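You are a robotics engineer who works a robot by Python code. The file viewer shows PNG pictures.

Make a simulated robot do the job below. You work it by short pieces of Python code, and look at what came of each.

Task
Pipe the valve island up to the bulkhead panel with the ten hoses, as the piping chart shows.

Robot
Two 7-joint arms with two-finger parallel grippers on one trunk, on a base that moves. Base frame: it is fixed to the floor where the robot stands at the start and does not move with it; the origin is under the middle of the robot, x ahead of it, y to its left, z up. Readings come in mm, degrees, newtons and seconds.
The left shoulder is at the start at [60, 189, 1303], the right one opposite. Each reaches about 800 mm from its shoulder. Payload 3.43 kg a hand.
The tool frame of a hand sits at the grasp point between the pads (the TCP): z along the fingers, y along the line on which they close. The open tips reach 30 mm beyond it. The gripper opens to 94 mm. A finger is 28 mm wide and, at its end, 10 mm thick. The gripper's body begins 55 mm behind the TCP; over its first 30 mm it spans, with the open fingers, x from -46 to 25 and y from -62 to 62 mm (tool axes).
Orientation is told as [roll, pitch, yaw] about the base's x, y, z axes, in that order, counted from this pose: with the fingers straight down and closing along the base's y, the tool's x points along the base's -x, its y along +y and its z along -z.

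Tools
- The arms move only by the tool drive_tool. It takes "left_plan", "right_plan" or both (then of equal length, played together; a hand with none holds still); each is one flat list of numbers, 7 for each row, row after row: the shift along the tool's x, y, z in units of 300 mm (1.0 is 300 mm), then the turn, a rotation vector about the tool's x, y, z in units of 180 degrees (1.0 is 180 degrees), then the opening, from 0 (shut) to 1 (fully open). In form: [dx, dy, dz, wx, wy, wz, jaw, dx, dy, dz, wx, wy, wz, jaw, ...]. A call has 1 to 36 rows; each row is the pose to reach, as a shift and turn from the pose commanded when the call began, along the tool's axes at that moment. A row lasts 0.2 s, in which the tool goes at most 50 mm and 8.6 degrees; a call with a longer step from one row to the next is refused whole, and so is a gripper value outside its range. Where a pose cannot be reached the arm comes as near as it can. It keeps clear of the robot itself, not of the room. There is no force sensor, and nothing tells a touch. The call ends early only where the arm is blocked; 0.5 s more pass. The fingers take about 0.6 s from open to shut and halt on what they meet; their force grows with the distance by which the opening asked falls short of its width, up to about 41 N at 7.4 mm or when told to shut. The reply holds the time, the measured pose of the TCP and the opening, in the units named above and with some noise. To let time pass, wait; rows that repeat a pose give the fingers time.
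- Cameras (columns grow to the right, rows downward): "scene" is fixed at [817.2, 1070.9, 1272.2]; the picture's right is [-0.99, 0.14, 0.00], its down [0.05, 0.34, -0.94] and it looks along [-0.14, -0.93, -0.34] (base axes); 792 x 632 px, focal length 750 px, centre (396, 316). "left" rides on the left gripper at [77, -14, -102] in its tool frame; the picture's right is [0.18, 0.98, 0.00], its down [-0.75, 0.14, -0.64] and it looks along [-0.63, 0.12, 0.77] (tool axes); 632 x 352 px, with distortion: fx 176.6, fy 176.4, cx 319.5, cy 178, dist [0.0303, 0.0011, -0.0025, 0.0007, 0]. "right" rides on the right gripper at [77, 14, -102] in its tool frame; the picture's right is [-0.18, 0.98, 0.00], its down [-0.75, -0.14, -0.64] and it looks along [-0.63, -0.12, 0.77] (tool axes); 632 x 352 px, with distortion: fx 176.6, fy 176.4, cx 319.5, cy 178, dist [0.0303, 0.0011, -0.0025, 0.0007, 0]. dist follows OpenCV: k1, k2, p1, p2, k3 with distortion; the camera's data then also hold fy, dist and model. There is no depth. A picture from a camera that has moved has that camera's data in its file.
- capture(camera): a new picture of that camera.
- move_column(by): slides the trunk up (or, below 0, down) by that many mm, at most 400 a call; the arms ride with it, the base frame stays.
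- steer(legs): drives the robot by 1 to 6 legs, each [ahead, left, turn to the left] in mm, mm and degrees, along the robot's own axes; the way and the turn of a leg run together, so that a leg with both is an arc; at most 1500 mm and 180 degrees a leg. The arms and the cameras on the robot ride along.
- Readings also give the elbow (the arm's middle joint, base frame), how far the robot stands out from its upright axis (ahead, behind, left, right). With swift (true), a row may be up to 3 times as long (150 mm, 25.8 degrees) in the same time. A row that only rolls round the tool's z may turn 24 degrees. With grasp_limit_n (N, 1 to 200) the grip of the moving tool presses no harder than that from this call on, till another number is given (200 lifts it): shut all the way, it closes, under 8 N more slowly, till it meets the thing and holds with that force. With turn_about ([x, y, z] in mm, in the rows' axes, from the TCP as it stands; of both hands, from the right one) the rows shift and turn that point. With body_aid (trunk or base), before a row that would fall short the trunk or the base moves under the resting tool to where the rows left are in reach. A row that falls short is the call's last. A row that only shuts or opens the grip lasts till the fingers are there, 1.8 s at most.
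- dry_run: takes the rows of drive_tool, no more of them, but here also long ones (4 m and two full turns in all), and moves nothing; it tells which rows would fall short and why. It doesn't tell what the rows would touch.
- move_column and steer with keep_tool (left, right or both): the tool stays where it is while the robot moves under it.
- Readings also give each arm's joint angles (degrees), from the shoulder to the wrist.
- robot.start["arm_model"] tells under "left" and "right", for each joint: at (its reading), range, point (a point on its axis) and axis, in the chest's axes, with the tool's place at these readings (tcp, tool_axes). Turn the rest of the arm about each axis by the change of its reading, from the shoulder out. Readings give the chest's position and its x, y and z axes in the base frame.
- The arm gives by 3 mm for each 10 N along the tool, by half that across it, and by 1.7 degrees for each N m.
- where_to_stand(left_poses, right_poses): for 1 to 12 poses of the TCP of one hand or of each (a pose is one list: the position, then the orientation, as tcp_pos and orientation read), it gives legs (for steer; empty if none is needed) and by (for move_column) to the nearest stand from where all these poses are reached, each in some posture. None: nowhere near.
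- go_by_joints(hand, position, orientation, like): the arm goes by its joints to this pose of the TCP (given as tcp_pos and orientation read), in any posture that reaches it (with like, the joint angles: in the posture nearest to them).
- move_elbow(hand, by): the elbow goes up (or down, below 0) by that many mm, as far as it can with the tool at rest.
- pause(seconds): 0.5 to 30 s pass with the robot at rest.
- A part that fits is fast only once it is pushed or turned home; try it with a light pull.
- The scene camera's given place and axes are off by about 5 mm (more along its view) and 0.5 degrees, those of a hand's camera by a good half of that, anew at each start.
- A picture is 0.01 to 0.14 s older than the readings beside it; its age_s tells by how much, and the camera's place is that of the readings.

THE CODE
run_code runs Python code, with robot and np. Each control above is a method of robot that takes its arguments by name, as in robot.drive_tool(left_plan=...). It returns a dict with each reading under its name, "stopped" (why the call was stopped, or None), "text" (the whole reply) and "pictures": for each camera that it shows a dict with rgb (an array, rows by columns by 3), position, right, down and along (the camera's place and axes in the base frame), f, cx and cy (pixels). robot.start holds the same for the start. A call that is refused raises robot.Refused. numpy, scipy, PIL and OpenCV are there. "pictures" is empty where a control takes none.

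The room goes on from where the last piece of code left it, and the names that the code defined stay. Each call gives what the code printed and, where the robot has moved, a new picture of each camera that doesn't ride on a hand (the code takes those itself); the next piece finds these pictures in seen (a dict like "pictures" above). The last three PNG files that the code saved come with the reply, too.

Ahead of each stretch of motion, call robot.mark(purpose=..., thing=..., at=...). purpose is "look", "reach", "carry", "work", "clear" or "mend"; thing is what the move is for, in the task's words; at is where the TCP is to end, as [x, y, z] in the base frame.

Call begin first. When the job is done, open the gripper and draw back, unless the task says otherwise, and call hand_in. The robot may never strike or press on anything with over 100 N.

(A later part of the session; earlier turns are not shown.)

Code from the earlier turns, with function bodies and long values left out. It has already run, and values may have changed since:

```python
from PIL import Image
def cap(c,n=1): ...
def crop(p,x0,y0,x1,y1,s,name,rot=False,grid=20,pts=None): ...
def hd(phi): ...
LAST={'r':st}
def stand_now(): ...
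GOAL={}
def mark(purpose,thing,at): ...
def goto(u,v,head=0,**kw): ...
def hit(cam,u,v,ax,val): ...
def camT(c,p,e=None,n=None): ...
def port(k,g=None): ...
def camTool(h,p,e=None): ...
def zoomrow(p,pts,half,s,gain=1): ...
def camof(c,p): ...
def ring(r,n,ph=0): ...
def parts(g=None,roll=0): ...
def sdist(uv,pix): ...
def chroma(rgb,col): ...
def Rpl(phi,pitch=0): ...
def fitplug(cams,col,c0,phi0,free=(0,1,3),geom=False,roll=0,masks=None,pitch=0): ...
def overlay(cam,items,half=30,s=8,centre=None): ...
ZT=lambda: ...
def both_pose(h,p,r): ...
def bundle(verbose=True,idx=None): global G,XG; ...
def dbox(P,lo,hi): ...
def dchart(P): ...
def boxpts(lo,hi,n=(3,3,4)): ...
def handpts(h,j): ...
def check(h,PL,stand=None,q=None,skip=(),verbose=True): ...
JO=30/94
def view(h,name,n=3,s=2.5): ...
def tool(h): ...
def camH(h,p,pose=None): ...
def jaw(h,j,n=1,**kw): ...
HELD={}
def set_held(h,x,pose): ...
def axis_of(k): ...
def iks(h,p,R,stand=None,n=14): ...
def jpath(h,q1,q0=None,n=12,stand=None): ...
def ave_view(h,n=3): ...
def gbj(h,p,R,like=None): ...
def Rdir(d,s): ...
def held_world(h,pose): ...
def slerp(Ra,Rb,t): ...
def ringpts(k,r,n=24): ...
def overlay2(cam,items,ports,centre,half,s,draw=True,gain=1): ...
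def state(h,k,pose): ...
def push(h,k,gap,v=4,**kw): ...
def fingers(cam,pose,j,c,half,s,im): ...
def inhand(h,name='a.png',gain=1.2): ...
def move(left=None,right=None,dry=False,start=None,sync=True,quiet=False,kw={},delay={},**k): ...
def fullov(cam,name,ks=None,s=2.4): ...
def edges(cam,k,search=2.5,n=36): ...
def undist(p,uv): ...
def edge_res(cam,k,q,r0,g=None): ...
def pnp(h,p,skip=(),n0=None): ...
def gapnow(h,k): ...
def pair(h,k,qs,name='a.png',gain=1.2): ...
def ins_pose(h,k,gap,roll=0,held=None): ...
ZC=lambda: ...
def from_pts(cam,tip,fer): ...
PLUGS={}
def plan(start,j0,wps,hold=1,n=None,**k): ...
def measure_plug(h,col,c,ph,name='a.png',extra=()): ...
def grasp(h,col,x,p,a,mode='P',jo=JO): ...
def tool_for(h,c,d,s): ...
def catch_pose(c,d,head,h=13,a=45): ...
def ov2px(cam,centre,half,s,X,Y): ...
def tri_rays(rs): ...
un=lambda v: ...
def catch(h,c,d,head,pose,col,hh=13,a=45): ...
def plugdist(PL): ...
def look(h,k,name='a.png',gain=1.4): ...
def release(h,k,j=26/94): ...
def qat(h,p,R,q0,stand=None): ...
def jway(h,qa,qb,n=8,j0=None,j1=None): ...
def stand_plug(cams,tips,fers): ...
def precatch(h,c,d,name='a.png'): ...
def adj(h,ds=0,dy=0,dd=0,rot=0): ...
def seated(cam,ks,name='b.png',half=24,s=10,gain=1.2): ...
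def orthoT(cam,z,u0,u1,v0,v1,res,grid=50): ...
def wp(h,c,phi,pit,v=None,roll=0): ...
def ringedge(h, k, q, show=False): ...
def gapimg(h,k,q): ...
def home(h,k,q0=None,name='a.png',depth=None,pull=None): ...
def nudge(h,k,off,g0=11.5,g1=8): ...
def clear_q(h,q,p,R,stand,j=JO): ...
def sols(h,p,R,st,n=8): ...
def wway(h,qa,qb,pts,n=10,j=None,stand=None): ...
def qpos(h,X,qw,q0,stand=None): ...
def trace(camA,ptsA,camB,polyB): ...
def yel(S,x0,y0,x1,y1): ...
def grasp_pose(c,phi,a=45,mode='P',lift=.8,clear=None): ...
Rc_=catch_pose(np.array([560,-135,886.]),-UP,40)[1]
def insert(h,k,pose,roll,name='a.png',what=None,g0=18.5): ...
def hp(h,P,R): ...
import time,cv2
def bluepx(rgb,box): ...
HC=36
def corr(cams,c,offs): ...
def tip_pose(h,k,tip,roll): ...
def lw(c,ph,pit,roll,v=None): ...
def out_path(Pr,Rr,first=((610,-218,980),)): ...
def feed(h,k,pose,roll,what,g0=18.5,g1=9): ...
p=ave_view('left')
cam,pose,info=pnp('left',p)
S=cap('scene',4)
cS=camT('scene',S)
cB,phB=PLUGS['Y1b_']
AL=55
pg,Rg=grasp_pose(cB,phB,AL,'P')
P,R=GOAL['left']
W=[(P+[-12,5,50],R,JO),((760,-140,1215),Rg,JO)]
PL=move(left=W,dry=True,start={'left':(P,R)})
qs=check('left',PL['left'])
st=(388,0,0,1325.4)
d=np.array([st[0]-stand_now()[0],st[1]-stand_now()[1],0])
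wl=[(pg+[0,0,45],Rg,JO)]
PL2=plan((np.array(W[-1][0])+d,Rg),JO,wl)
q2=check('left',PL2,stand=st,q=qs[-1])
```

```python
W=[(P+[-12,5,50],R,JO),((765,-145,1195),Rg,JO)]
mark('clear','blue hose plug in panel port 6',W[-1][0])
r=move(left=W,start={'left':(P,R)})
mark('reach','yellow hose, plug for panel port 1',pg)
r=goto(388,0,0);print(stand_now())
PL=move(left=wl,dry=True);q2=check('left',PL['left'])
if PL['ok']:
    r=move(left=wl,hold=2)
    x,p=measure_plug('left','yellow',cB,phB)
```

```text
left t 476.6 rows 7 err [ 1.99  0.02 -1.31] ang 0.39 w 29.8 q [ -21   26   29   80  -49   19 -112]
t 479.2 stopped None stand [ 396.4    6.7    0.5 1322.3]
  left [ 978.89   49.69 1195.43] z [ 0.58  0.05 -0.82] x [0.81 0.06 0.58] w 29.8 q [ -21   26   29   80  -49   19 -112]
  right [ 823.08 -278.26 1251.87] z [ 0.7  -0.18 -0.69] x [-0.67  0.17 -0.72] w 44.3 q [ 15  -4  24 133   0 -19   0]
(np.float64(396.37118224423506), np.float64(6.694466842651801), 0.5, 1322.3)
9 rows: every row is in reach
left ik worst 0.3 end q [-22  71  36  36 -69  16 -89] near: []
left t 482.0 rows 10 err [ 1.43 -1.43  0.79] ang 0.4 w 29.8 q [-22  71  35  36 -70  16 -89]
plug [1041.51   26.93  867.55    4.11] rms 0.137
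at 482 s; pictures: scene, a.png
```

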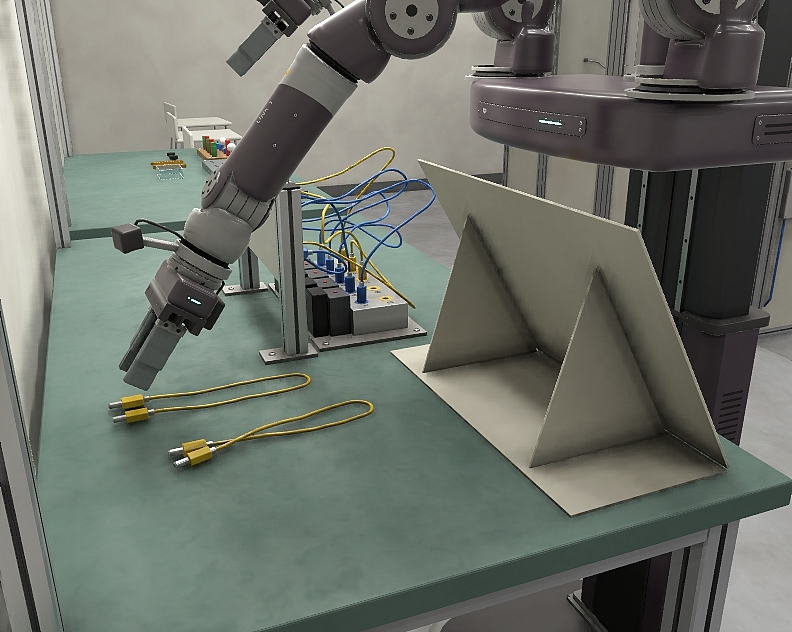

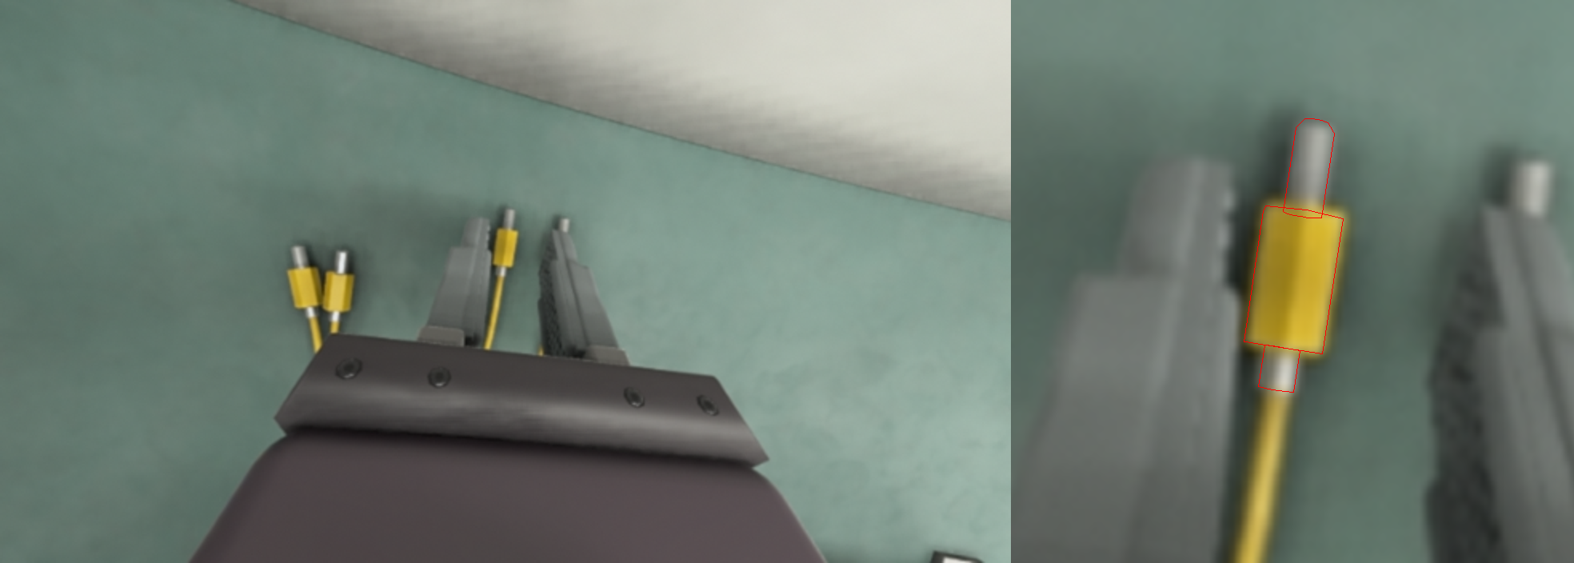

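```python
camY=camT('left',p);pY=p
crop(p,170,140,240,225,10,'b.png',grid=10)
ok=grasp('left','yellow',x,p,AL,mode='P');print(ok,HELD['left'])
```

```text
left t 483.1 rows 5 err [0.76 1.25 0.74] ang 0.39 w 29.9 q [-22  83  28  31 -69  15 -90]
plug now [1041.15   27.85  867.55    5.23] 0.159 in tool [-0.48  0.28 30.76]
left width 11.8 None
height offsets [np.float64(0.0), np.float64(0.74), np.float64(0.45)]
left holds at [-0.31  0.   30.47] angle 55.0
True {'c': array([-0.31,  0.  , 30.47]), 'd': array([0.82, 0.  , 0.57]), 'col': 'yellow'}
at 484 s; pictures: scene, b.png, a.png
```

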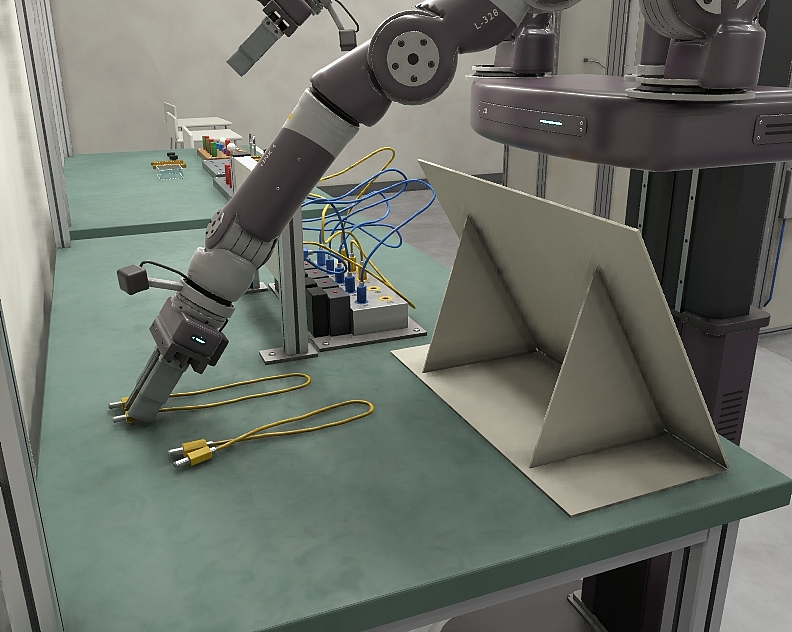

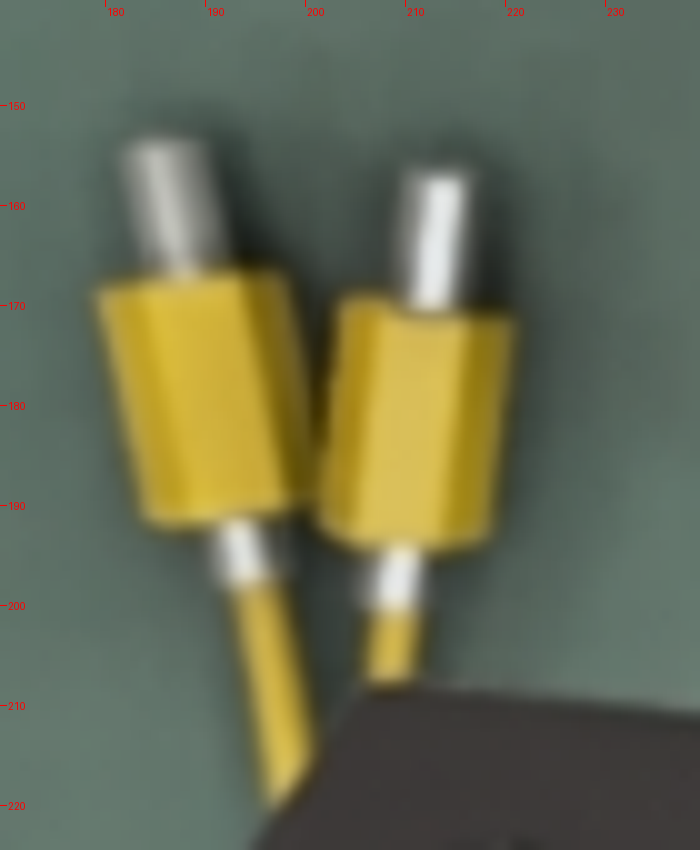

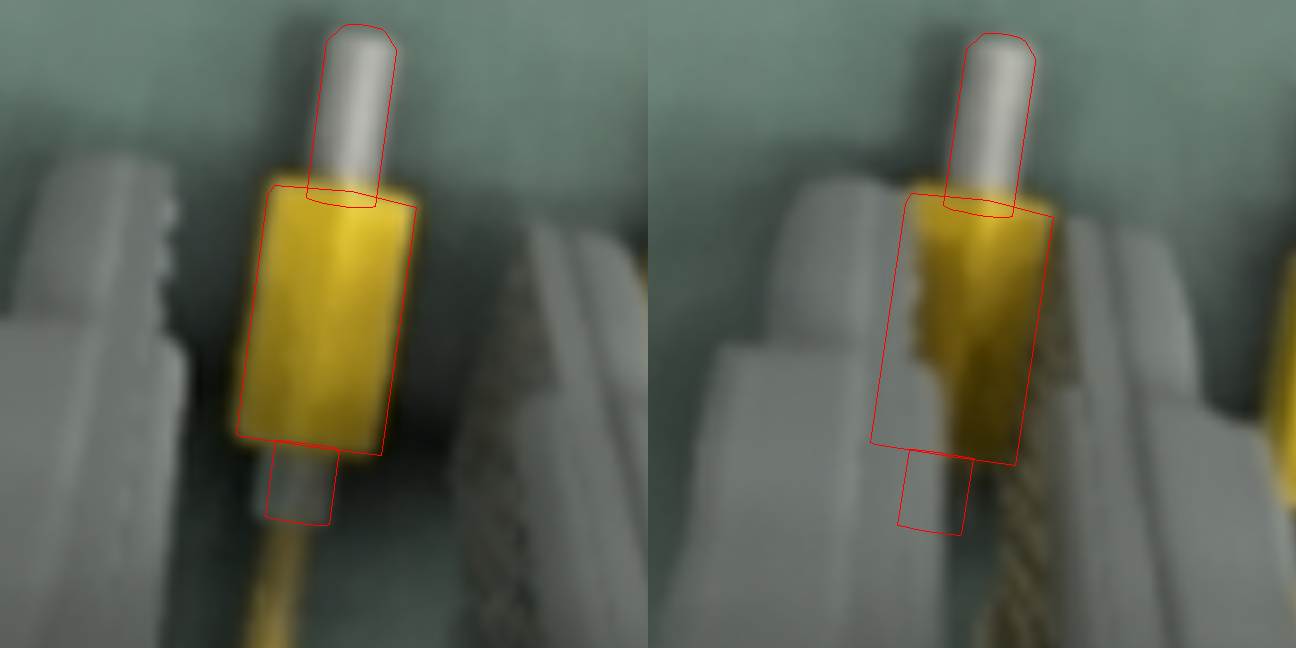

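```python
qa=np.array(LAST['r']['left_joint angles'],float);st=stand_now()
for c,ph,pit in (((1068,-38,1310),-40,20),((1060,-38,1400),-42,20),((785,-40,1420),-48,20)):
    P,R,_=wp('left',c,ph,pit);print(c,[s for s in sols('left',P,R,st) if s[0][4]<20])
Pt,Rt,_=wp('left',(1068,-38,1275),-38,18);qb=qat('left',Pt,Rt,[-15,40,0,80,-120,-40,-80]);print(qb)
P0,R0=GOAL['left'];P1=P0+[0,0,30];q1=qat('left',P1,R0,qa)
ww=wway('left',q1,qb,[P1,(1025,15,1050),Pt],n=8,j=0.)
W=[(P1,R0,0.,60)]+ww+[wp('left',(1070,-40,1300),-40,20,12),wp('left',(1070,-40,1325),-40,20,10),wp('left',(1062,-40,1385),-42,20,30)]
for w in W: print(hp('left',w[0],w[1]))
PL=move(left=W,dry=True,smooth=3,start={'left':GOAL['left']})
qs=check('left',PL['left']);print(np.round(qs[::2]).astype(int))
```

```text
(1068, -38, 1310) [([-14, 43, -8, 85, -110, -23, -84], (50, 'fing/wall'))]
(1060, -38, 1400) [([-13, 40, -13, 78, -133, -33, -60], (58, 'fing/wall'))]
(785, -40, 1420) [([-25, -6, -13, 135, -120, -22, -72], (212, 'arm/chart'))]
[ -14.67   40.05    3.23   80.04 -107.59  -19.8   -86.23]
(array([1040.,   27.,  897.]), 4, 0, 'roll', 0)
(array([1041.,   21.,  944.]), -1, -1, 'roll', 1)
(array([1042.,   15.,  991.]), -6, 0, 'roll', 2)
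(array([1044.,    8., 1038.]), -11, 1, 'roll', 3)
(array([1049.,   -1., 1085.]), -16, 4, 'roll', 4)
(array([1054.,  -10., 1132.]), -21, 7, 'roll', 4)
(array([1059.,  -20., 1180.]), -26, 11, 'roll', 4)
(array([1063.,  -29., 1227.]), -32, 14, 'roll', 2)
(array([1068.,  -38., 1275.]), -38, 18, 'roll', 0)
(array([1070.,  -40., 1300.]), -40, 20, 'roll', 0)
(array([1070.,  -40., 1325.]), -40, 20, 'roll', 0)
(array([1062.,  -40., 1385.]), -42, 20, 'roll', 0)
20 rows: every row is in reach
left ik worst 0.3 end q [ -13   42  -15   80 -130  -31  -63] near: [(('fing', 'table'), 9, 0)]
[[ -22   81   30   32  -70   15  -90]
 [ -21   66   35   42  -71   11  -92]
 [ -19   52   30   60  -70    4 -101]
 [ -17   50   11   80  -76   -5 -103]
 [ -16   49   -4   88  -95  -13  -93]
 [ -15   46   -8   87 -105  -19  -88]
 [ -14   45  -10   86 -109  -22  -86]
 [ -14   44  -11   84 -116  -24  -78]
 [ -14   42  -14   82 -126  -29  -67]
 [ -13   42  -15   80 -130  -31  -63]]
at 484 s; pictures: scene
```

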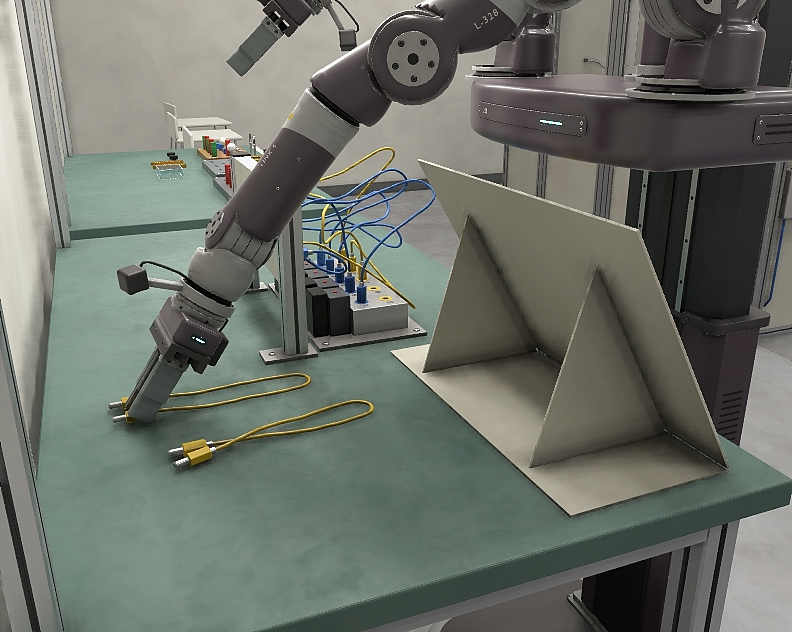

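```python
mark('carry','yellow hose for OUTFEED B to panel port 1',Pt)
r=move(left=W[:9],smooth=3,start={'left':GOAL['left']})
S=cap('scene',3);cS=camT('scene',S);crop(S,80,300,260,460,5,'a.png',grid=10)
pL=ave_view('left',2);cL=camT('left',pL);Image.fromarray(pL['rgb']).resize((1264,704),Image.BICUBIC).save('b.png')
```

```text
left t 487.1 rows 13 err [ 0.66  1.86 -1.07] ang 0.4 w 11.7 q [ -14   45   -7   86 -107  -20  -87]
at 487 s; pictures: scene, a.png, b.png
```

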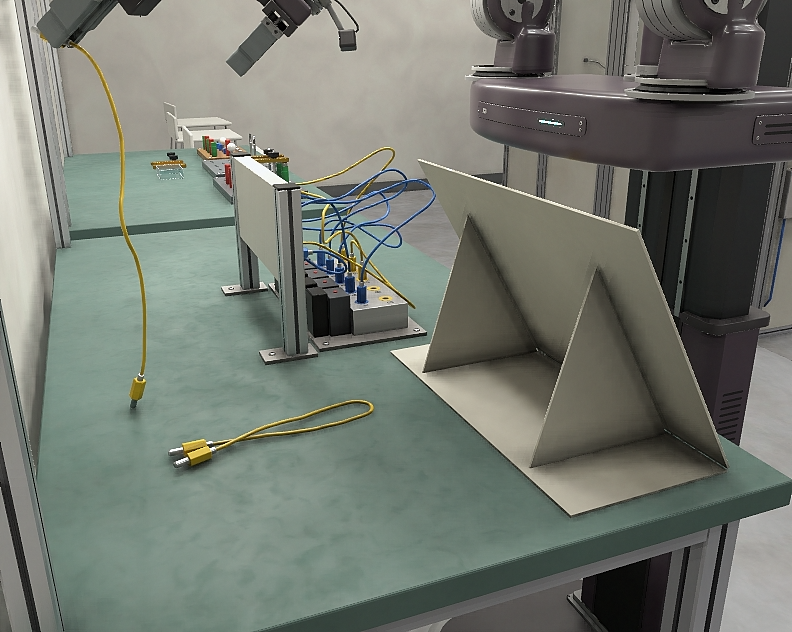

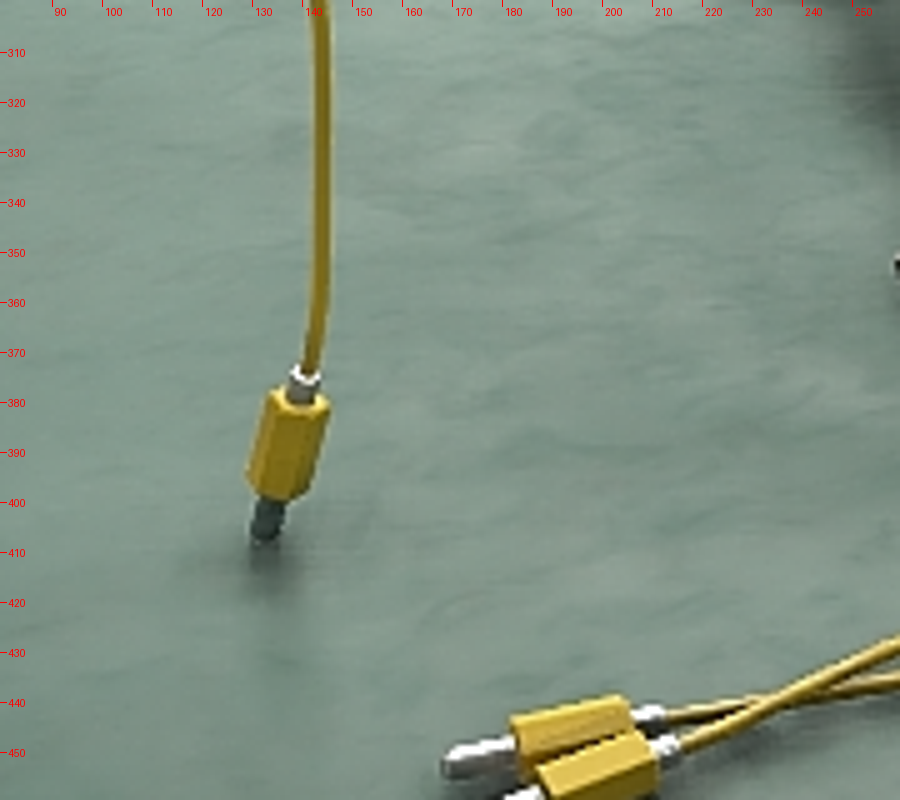

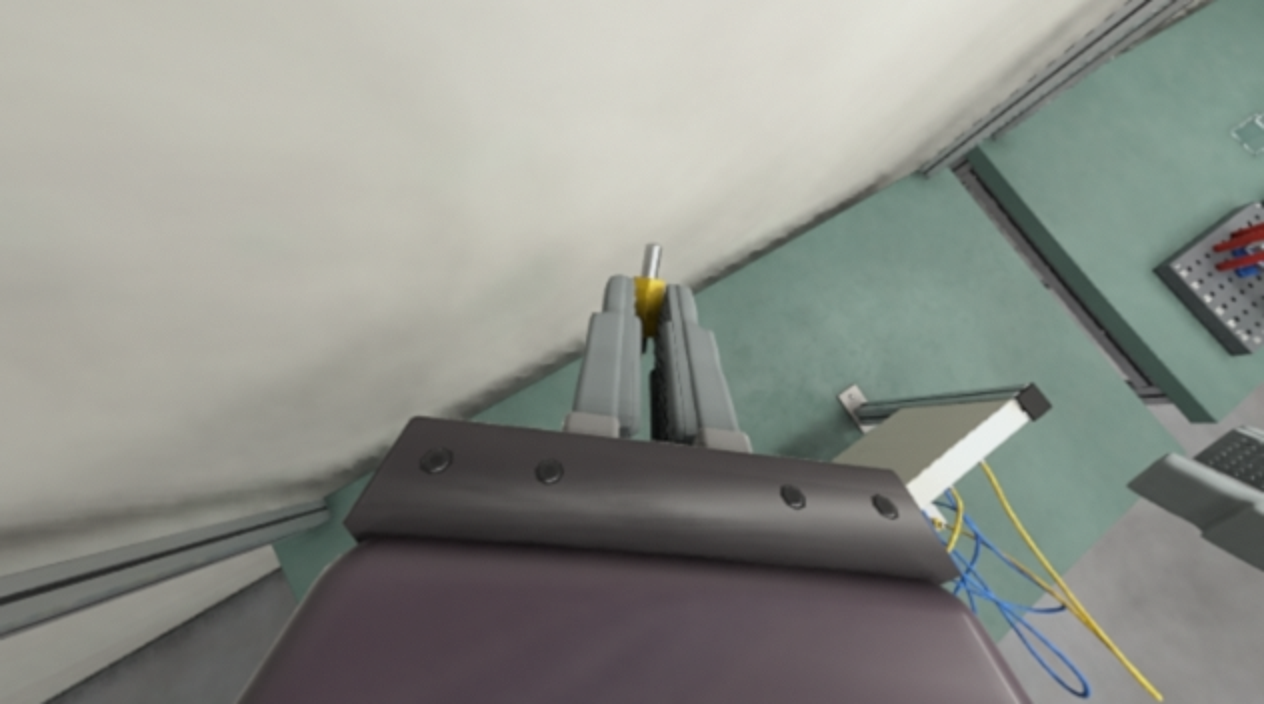

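```python
tp=hit(cS,132.5,407,2,ZT()+1);print(tp,held_world('left',tool('left'))[0])
hx=tp[:2]+48*hd(-40)[:2];print(hx)
W=[wp('left',(hx[0],hx[1],1288),-40,20,10),wp('left',(hx[0],hx[1],1312),-40,20,9),wp('left',(hx[0]-20,hx[1]-2,1370),-41,20,35),wp('left',(785,-42,1420),-48,20)]
PL=move(left=W,dry=True,smooth=6.2,start={'left':GOAL['left']})
qs=check('left',PL['left']);print(np.round(qs[::3]).astype(int))
print(np.round([held_world('left',a[:2])[0] for a in PL['left']]))
print(tool('right')[0])
```

```text
[1043.83   -8.51  860.55] [1068.63  -36.09 1273.86]
[1080.6   -39.37]
20 rows: every row is in reach
left ik worst 0.3 end q [ -25   -7  -11  134 -120  -22  -72] near: []
[[ -15   45   -7   86 -106  -20  -88]
 [ -14   46   -8   84 -108  -21  -87]
 [ -14   45  -10   83 -115  -24  -79]
 [ -15   33  -10   94 -115  -25  -79]
 [ -18   13   -9  115 -112  -24  -83]
 [ -23   -2  -10  130 -116  -22  -77]
 [ -25   -7  -11  134 -120  -22  -72]]
[[1069.  -38. 1276.]
 [1070.  -38. 1277.]
 [1072.  -38. 1280.]
 [1074.  -39. 1285.]
 [1076.  -39. 1291.]
 [1076.  -39. 1302.]
 [1073.  -40. 1316.]
 [1063.  -40. 1332.]
 [1045.  -41. 1347.]
 [1020.  -41. 1362.]
 [ 988.  -41. 1377.]
 [ 950.  -42. 1389.]
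 [ 908.  -42. 1398.]
 [ 870.  -42. 1405.]
 [ 840.  -42. 1410.]
 [ 816.  -42. 1414.]
 [ 799.  -42. 1418.]
 [ 788.  -42. 1419.]
 [ 785.  -42. 1420.]
 [ 785.  -42. 1420.]]
[ 824.71 -279.18 1252.19]
at 487 s; pictures: scene
```

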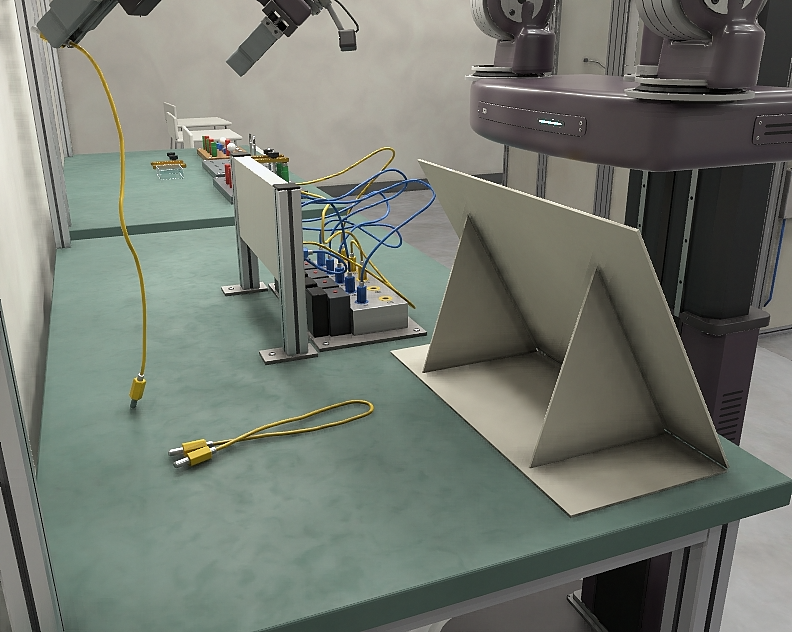

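```python
mark('carry','yellow hose for OUTFEED B to panel port 1',W[-1][0])
r=move(left=W,smooth=6.2,start={'left':GOAL['left']})
def yelpx(rgb,box):
    x0,y0,x1,y1=box;a=rgb[y0:y1,x0:x1].astype(int);m=((a[...,0]-a[...,2]>55)&(a[...,1]-a[...,2]>45)).astype(np.uint8)
    m=cv2.morphologyEx(m,cv2.MORPH_OPEN,np.ones((6,6),np.uint8));n,l,st,ce=cv2.connectedComponentsWithStats(m)
    if n<2: return (0,0,0)
    i=1+np.argmax(st[1:,4]);return ce[i][0]+x0,ce[i][1]+y0,st[i,4]
r=goto(183,-190,0,keep_tool='left');print(stand_now())
obs=[]
for i in range(6):
    p=robot.capture(camera='scene')['pictures']['scene'];obs.append(np.round(yelpx(p['rgb'],(300,200,440,330)),1))
print(np.array(obs))
S=cap('scene',1);crop(S,280,120,480,380,4,'a.png')
```

```text
left t 491.5 rows 20 err [0.26 1.96 0.94] ang 0.33 w 11.7 q [ -25   -9   -8  132 -121  -22  -71]
t 499.1 stopped None stand [ 181.5 -193.7    0.2 1322.4]
  left [ 773.68  -19.66 1437.71] z [ 0.55 -0.61 -0.57] x [ 0.39 -0.42  0.82] w 11.7 q [  14   28   -9   87 -121  -58  -88]
  right [ 613.39 -476.6  1252.34] z [ 0.7  -0.19 -0.69] x [-0.67  0.17 -0.72] w 44.3 q [ 15  -4  24 132   0 -19   0]
(np.float64(181.49586523907817), np.float64(-193.74966038968523), 0.1999999999999993, 1322.4)
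[[367.2 269.6 227. ]
 [367.2 269.6 227. ]
 [367.2 269.6 227. ]
 [367.2 269.6 227. ]
 [367.2 269.6 227. ]
 [367.2 269.6 227. ]]
at 499 s; pictures: scene, a.png
```

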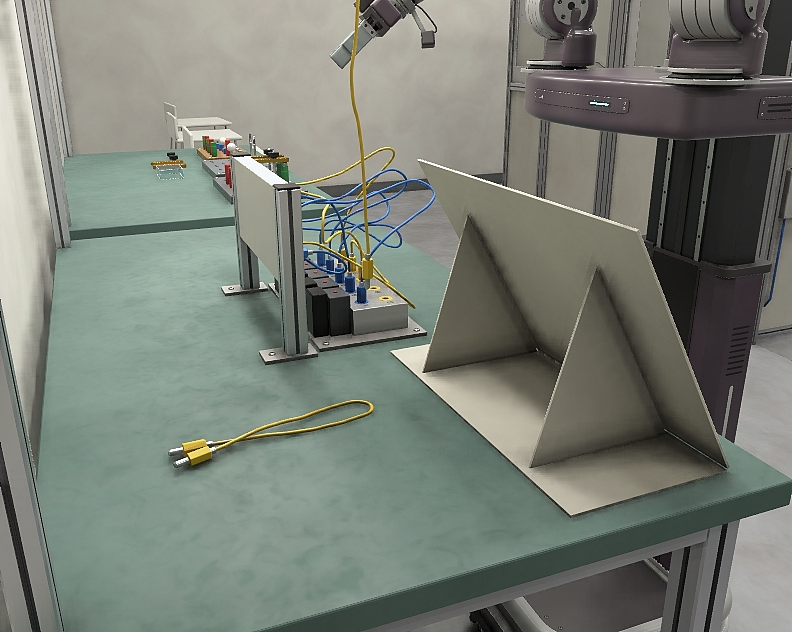

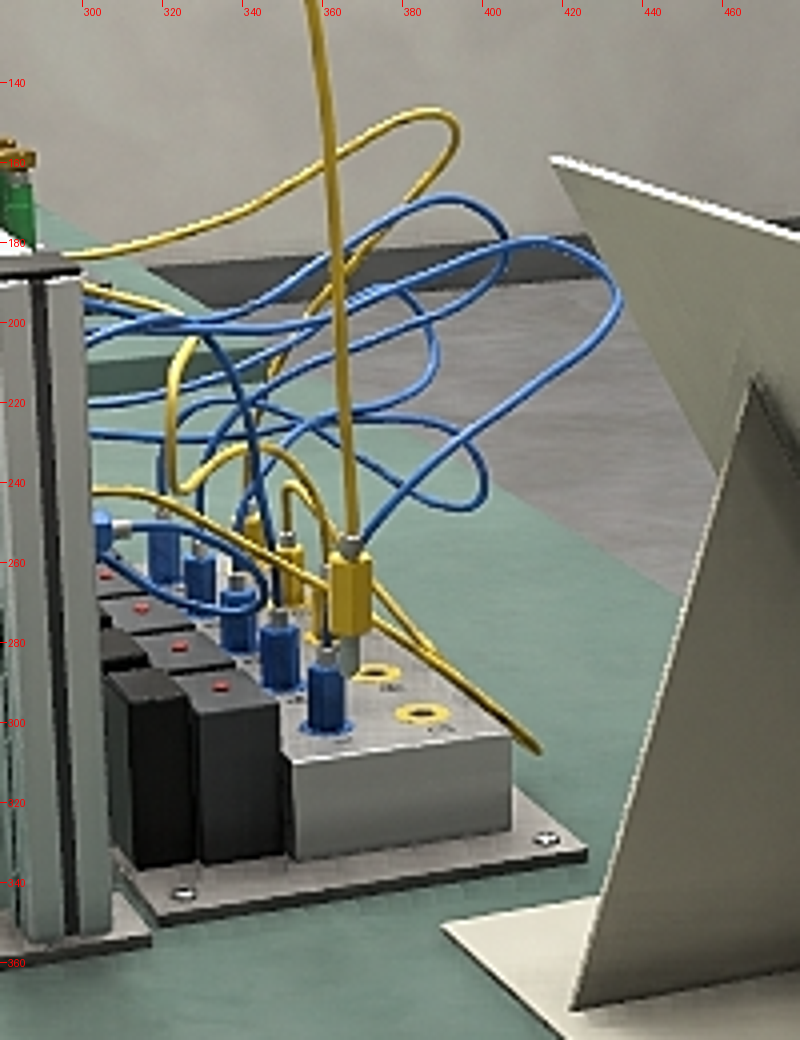

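```python
cS=camT('scene',S);cH,RH=held_world('left',tool('left'));print(cH)
tp=hit(cS,367,288.5,1,cH[1]+34);print(tp);offs=np.r_[(cH-tp)[:2],0];drop=cH[2]-tp[2];print(offs,drop)
fp=[(702,-80,975),(620,-95,950),(550,-122,915),(545,-185,885),(560,-232,872),(562,-234,856.5)]
WL=[wp('left',np.array(f)+offs+[0,0,drop],-48,20,v) for f,v in zip(fp,(38,38,36,30,22,8))]
WR=[((540,-400,1190),Rc_,45/94),((512,-352,1060),Rc_,45/94),((503,-306,965),Rc_,45/94)]
PL=move(left=WL,right=WR,dry=True,smooth=6.2)
qs=check('left',PL['left']);qs=check('right',PL['right'])
fpz=np.array([held_world('left',a[:2])[0]-offs-[0,0,drop] for a in PL['left']])
ok=PL['ok'] and all(f[0]<564 for f in fpz if -200<f[1]<-150) and all(f[1]<-72 for f in fpz if f[0]<670);print(ok)
if ok:
    mark('carry','yellow hose, free plug to the bench in front of the valve island',WL[-1][0])
    r=move(left=WL,right=WR,smooth=6.2,hold=3)
    S=cap('scene',4);cS=camT('scene',S);pR=ave_view('right',3);cR=camT('right',pR)
    crop(S,395,255,450,315,14,'a.png',grid=5);crop(pR,280,85,380,165,9,'b.png',grid=10)
```

```text
[ 790.27  -38.06 1419.96]
[747.22  -4.06 973.25]
[ 43.05 -34.     0.  ] 446.7098821299792
21 rows: every row is in reach
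left ik worst 0.2 end q [ -27   -3   18  126  -52  -22 -142] near: []
right ik worst 0.2 end q [  6  44  61 104 -33 -68 -22] near: []
True
left t 503.8 rows 23 err [ 0.38 -0.57  1.87] ang 0.14 w 11.7 q [ -28   -4   17  126  -51  -21 -142]
right t 503.8 rows 23 err [-1.25 -1.62 -0.06] ang 0.16 w 44.3 q [  8  36  71  99 -36 -64 -21]
at 504 s; pictures: scene, a.png, b.png
```

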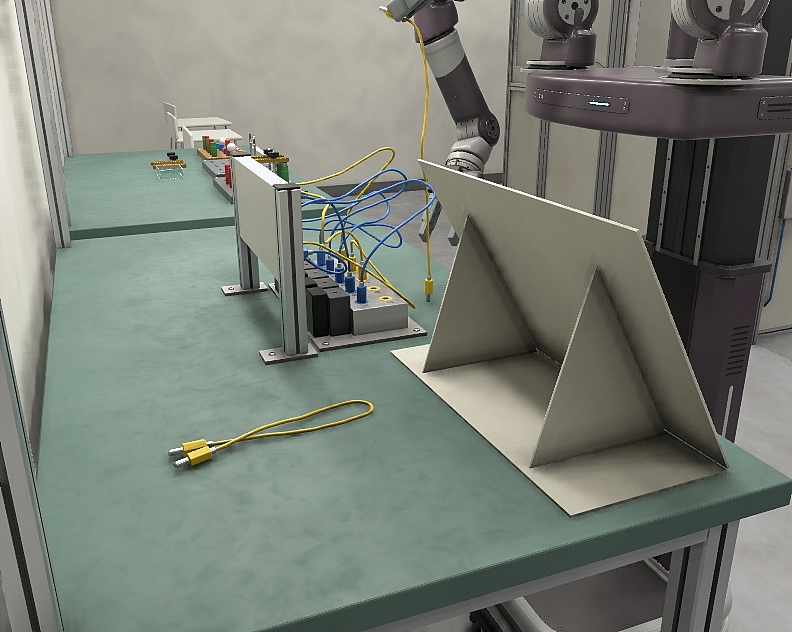

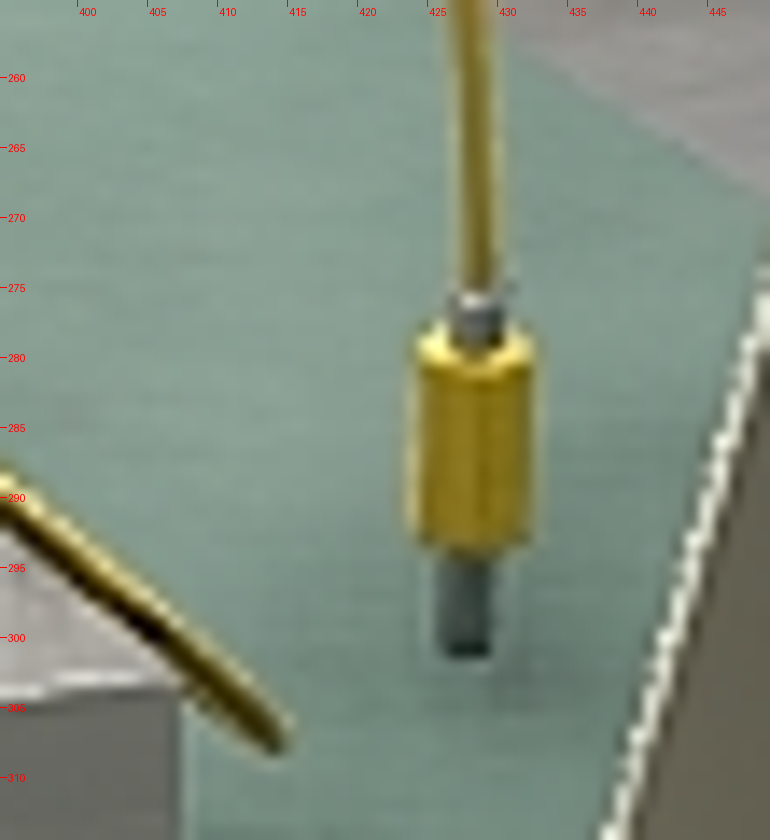

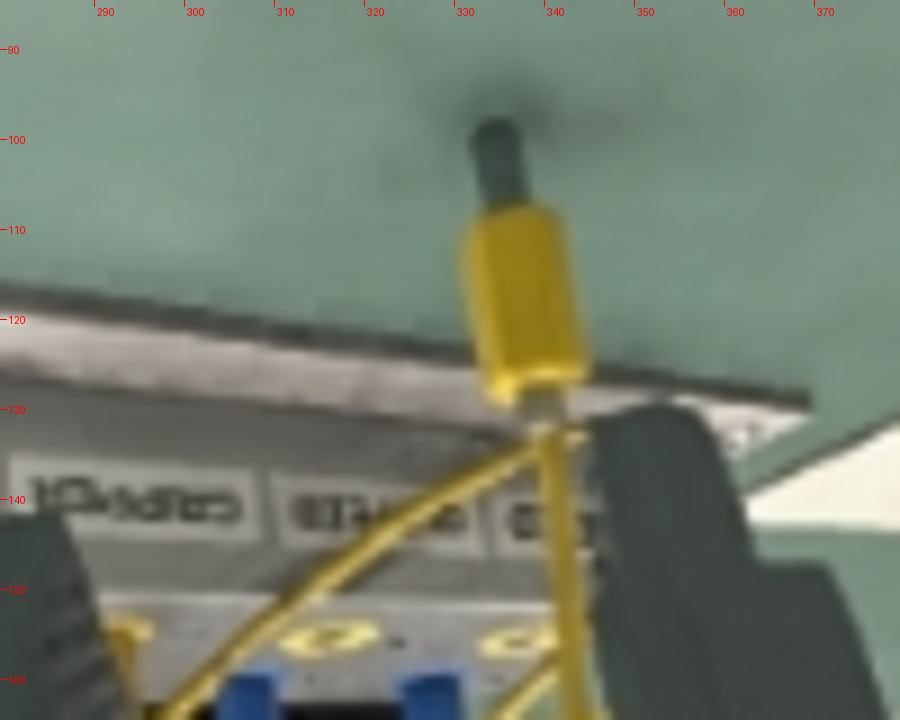

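```python
cb,db=stand_plug([cS,cR],[(427.7,301),(334.5,99)],[(428.5,275.8),(340,132.3)]);print(cb,db)
pc,Rk=catch_pose(cb,db,HC)
WR=[(pc-42*hd(HC)+[0,0,10],Rk,40/94)]
PL=move(right=WR,dry=True);check('right',PL['right'])
mark('reach','yellow hose, free plug',pc)
r=move(right=WR,hold=2)
p,cam,pose,cS=precatch('right',cb,db)
```

```text
tip [ 563.82 -227.42  859.82] [0.2, 0.2] fer [ 563.66 -226.04  904.19] [0.0, 0.0] len 44.4 d [ 0.   -0.03 -1.  ]
[ 563.72 -226.57  887.3 ] [ 0.   -0.03 -1.  ]
5 rows: every row is in reach
right ik worst 0.2 end q [-15  47  71  87 -15 -67 -11] near: []
right t 505.9 rows 6 err [-0.21 -1.31 -0.89] ang 0.2 w 40.5 q [-14  47  71  87 -15 -68 -12]
(0.07, array([-0.07,  0.13,  0.01,  0.  , -0.  ,  0.02,  0.02,  0.  ]))
at 506 s; pictures: scene, a.png
```

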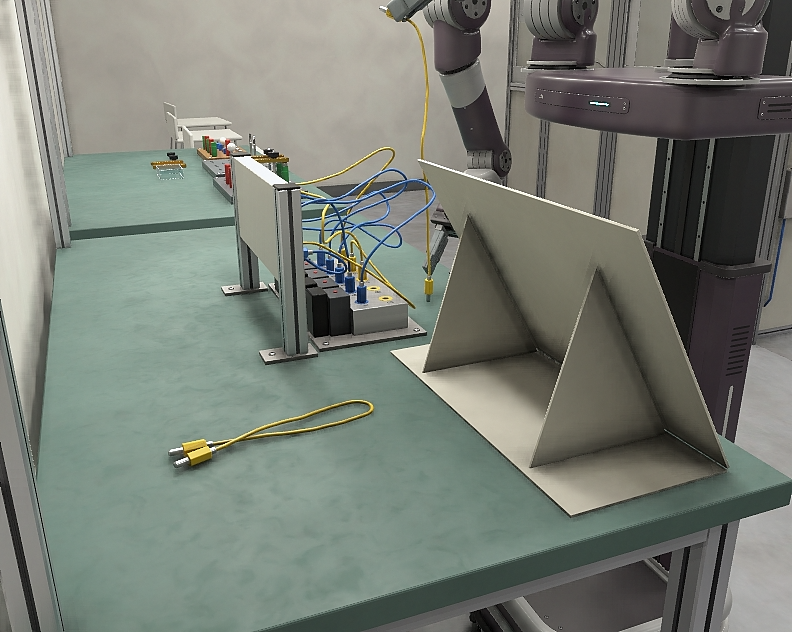

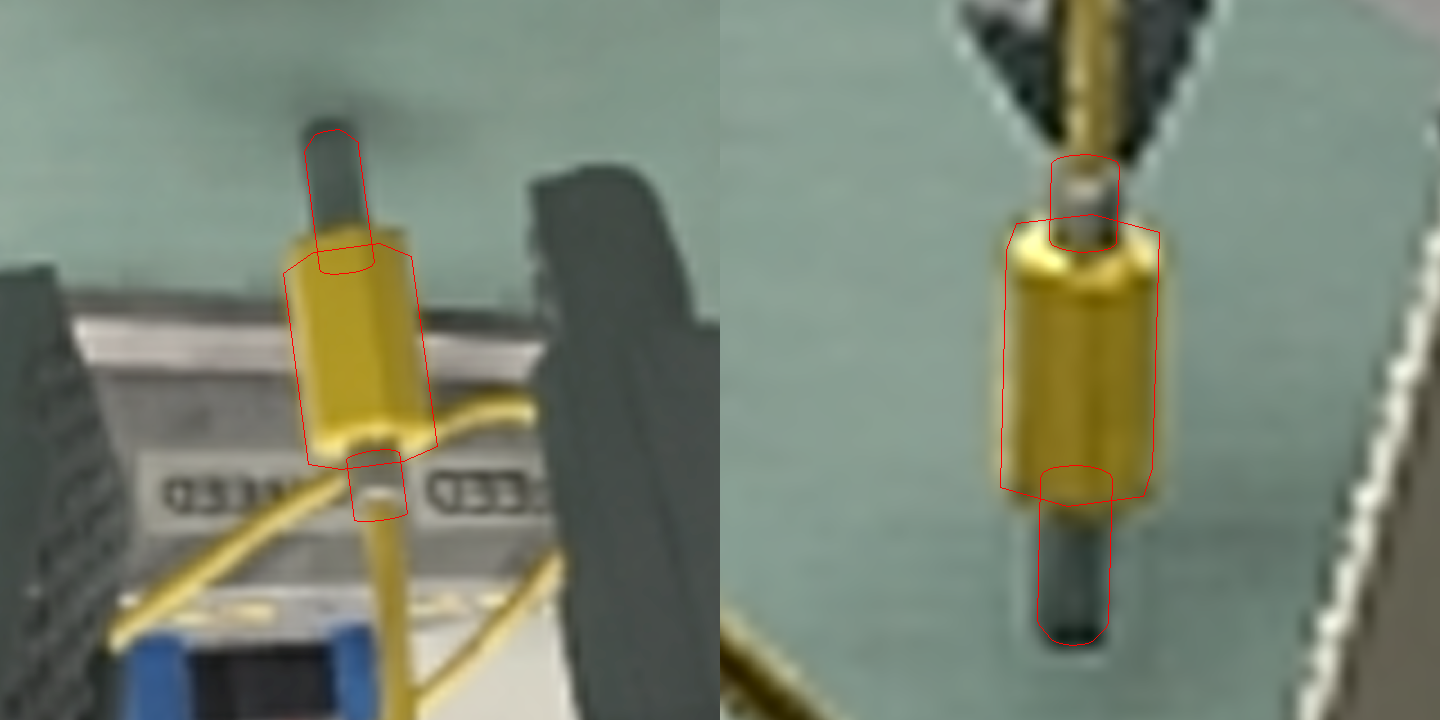

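```python
c2,e=corr([cam,cS],cb,[(-3/9,-14/9),(-2/18,8/18)]);print(c2,e,c2-cb)
catch('right',c2,db,HC,pose,'yellow');print(HELD['right'])
```

```text
[ 563.37 -227.25  886.01] [0.3, 0.3] [-0.35 -0.68 -1.28]
right t 507.6 rows 5 err [1.81 1.52 0.22] ang 0.25 w 28.1 q [-18  50  66  82 -13 -62  -8]
right width 13.3 None
[ 3.23 -0.05 26.84] [0.71 0.   0.71]
{'c': array([ 3.23,  0.  , 26.84]), 'd': array([0.71, 0.  , 0.71]), 'col': 'yellow'}
at 508 s; pictures: scene, a.png
```

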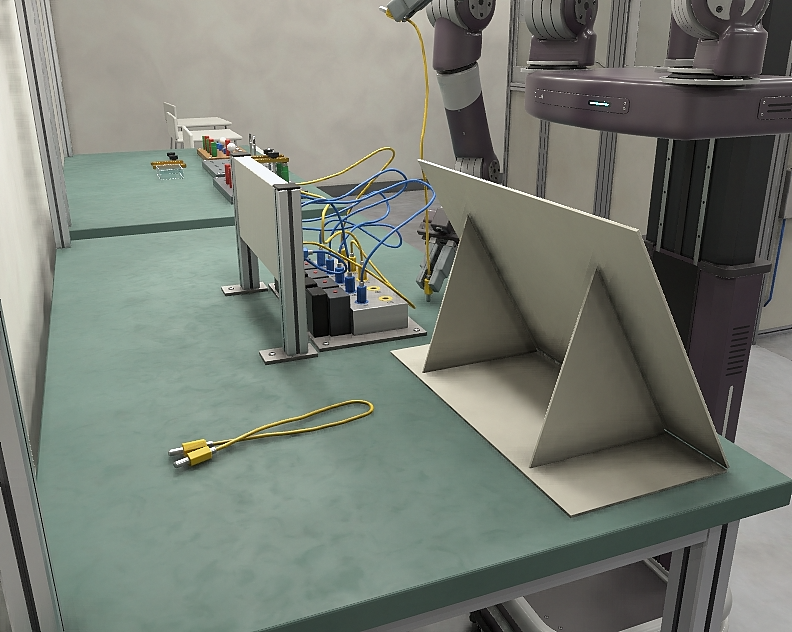

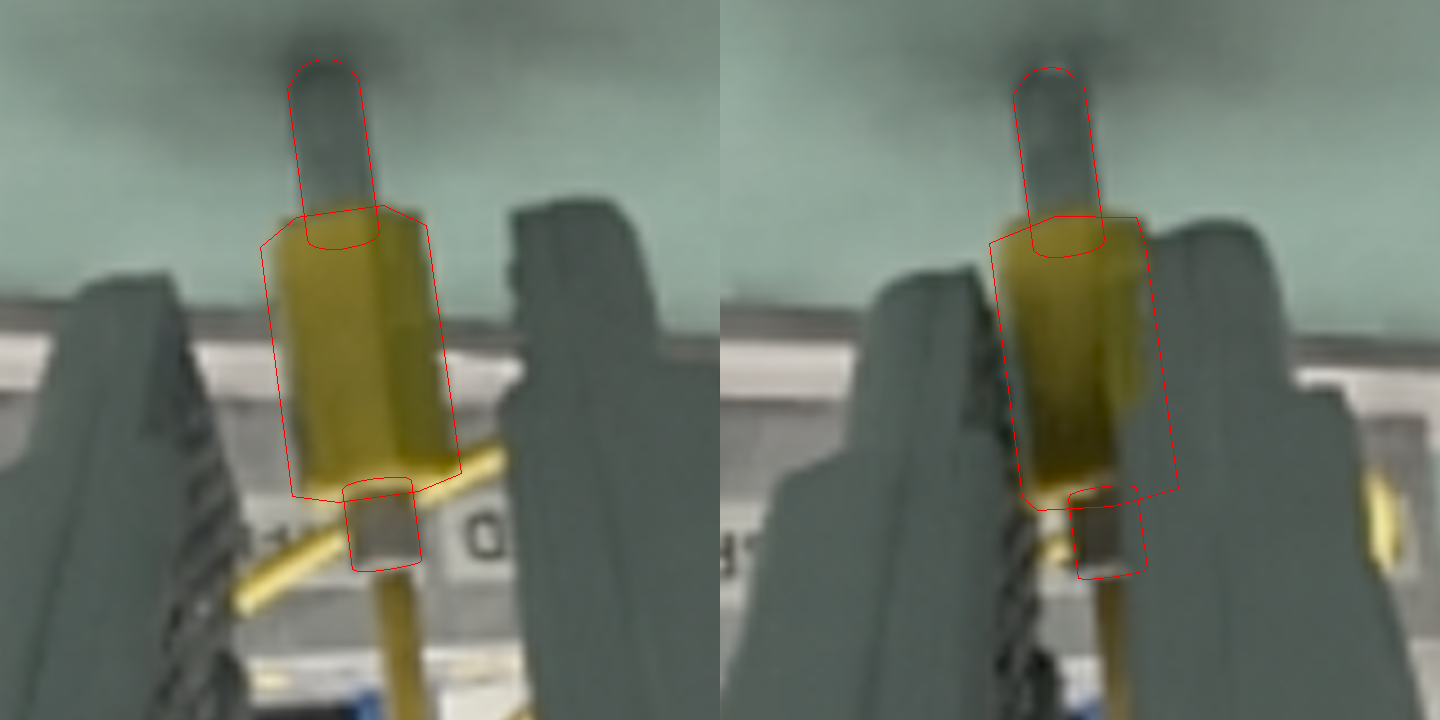

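```python
pb=port('B2');RL=0
WR=[(GOAL['right'][0]+[0,0,25],GOAL['right'][1],0.,30),(*tip_pose('right','B2',(598,-224,944),-14),0.),(*tip_pose('right','B2',(640,-211,946),RL),0.,35),(*tip_pose('right','B2',(664,-204,926),RL),0.,22),(*tip_pose('right','B2',(pb[0],pb[1]-3,916),RL),0.,12)]
cH=held_world('left',GOAL['left'])[0];print(cH)
WL=[wp('left',cH+[3,-2,22],-48,20,30),wp('left',(645,-268,1372),-48,20),wp('left',(688,-258,1368),-45,20,35),wp('left',(708,-250,1340),-42,20,22),wp('left',(716,-244,1318),-42,20,12)]
PL=move(left=WL,right=WR,dry=True,smooth=2.5)
qs=check('left',PL['left']);qs=check('right',PL['right']);print(plugdist(PL))
if PL['ok'] and max(plugdist(PL))<424:
    mark('carry','yellow hose plug to OUTFEED port B',ins_pose('right','B2',26,RL)[0])
    r=move(left=WL,right=WR,smooth=2.5,hold=2)
    p,cam,pose=look('right','B2');S=cap('scene',3);crop(S,290,150,450,320,6,'b.png',grid=10)
```

```text
[ 605.05 -268.   1303.21]
12 rows: every row is in reach
left ik worst 0.2 end q [ -18   16    3  114  -74  -20 -121] near: []
right ik worst 0.1 end q [-34  47  50  78  36 -41  -4] near: [(('fing', 'table'), 22, 0)]
[422, 422, 424, 421, 411, 394, 383, 378, 379, 380, 380, 380]
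at 508 s; pictures: scene
```

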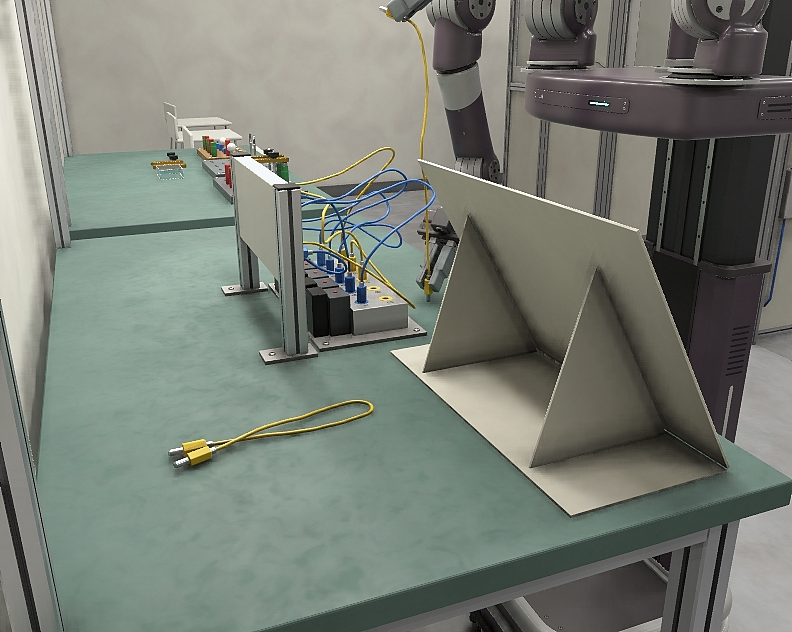

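```python
WL=[wp('left',cH+[3,-2,14],-48,20,20),wp('left',(645,-268,1360),-48,20),wp('left',(688,-258,1362),-45,20,35),wp('left',(708,-250,1338),-42,20,22),wp('left',(716,-244,1316),-42,20,12)]
PL=move(left=WL,right=WR,dry=True,smooth=2.5);print(plugdist(PL))
if PL['ok'] and max(plugdist(PL))<424:
    mark('carry','yellow hose plug to OUTFEED port B',ins_pose('right','B2',26,RL)[0])
    r=move(left=WL,right=WR,smooth=2.5,hold=2)
    p,cam,pose=look('right','B2');S=cap('scene',3);crop(S,290,150,450,320,6,'b.png',grid=10)
```

```text
12 rows: every row is in reach
[420, 417, 415, 412, 403, 389, 379, 375, 377, 378, 378, 378]
left t 511.6 rows 13 err [-1.01 -0.09 -0.22] ang 0.29 w 11.7 q [ -19   14    7  113  -71  -20 -124]
right t 511.6 rows 13 err [-0.17  1.71 -0.19] ang 0.41 w 13.3 q [-34  46  51  79  36 -42  -3]
pnp ({'B1': 26, 'B2': 32}, 0.18, array([ 0.11, -0.09, -0.55, -0.02,  0.06, -0.01, -0.  ,  0.  ]))
{'gap': 25.24, 'tipoff': array([-0.2 , -1.64,  0.  ]), 'tilt': 0.39}
at 512 s; pictures: scene, a.png, b.png
```

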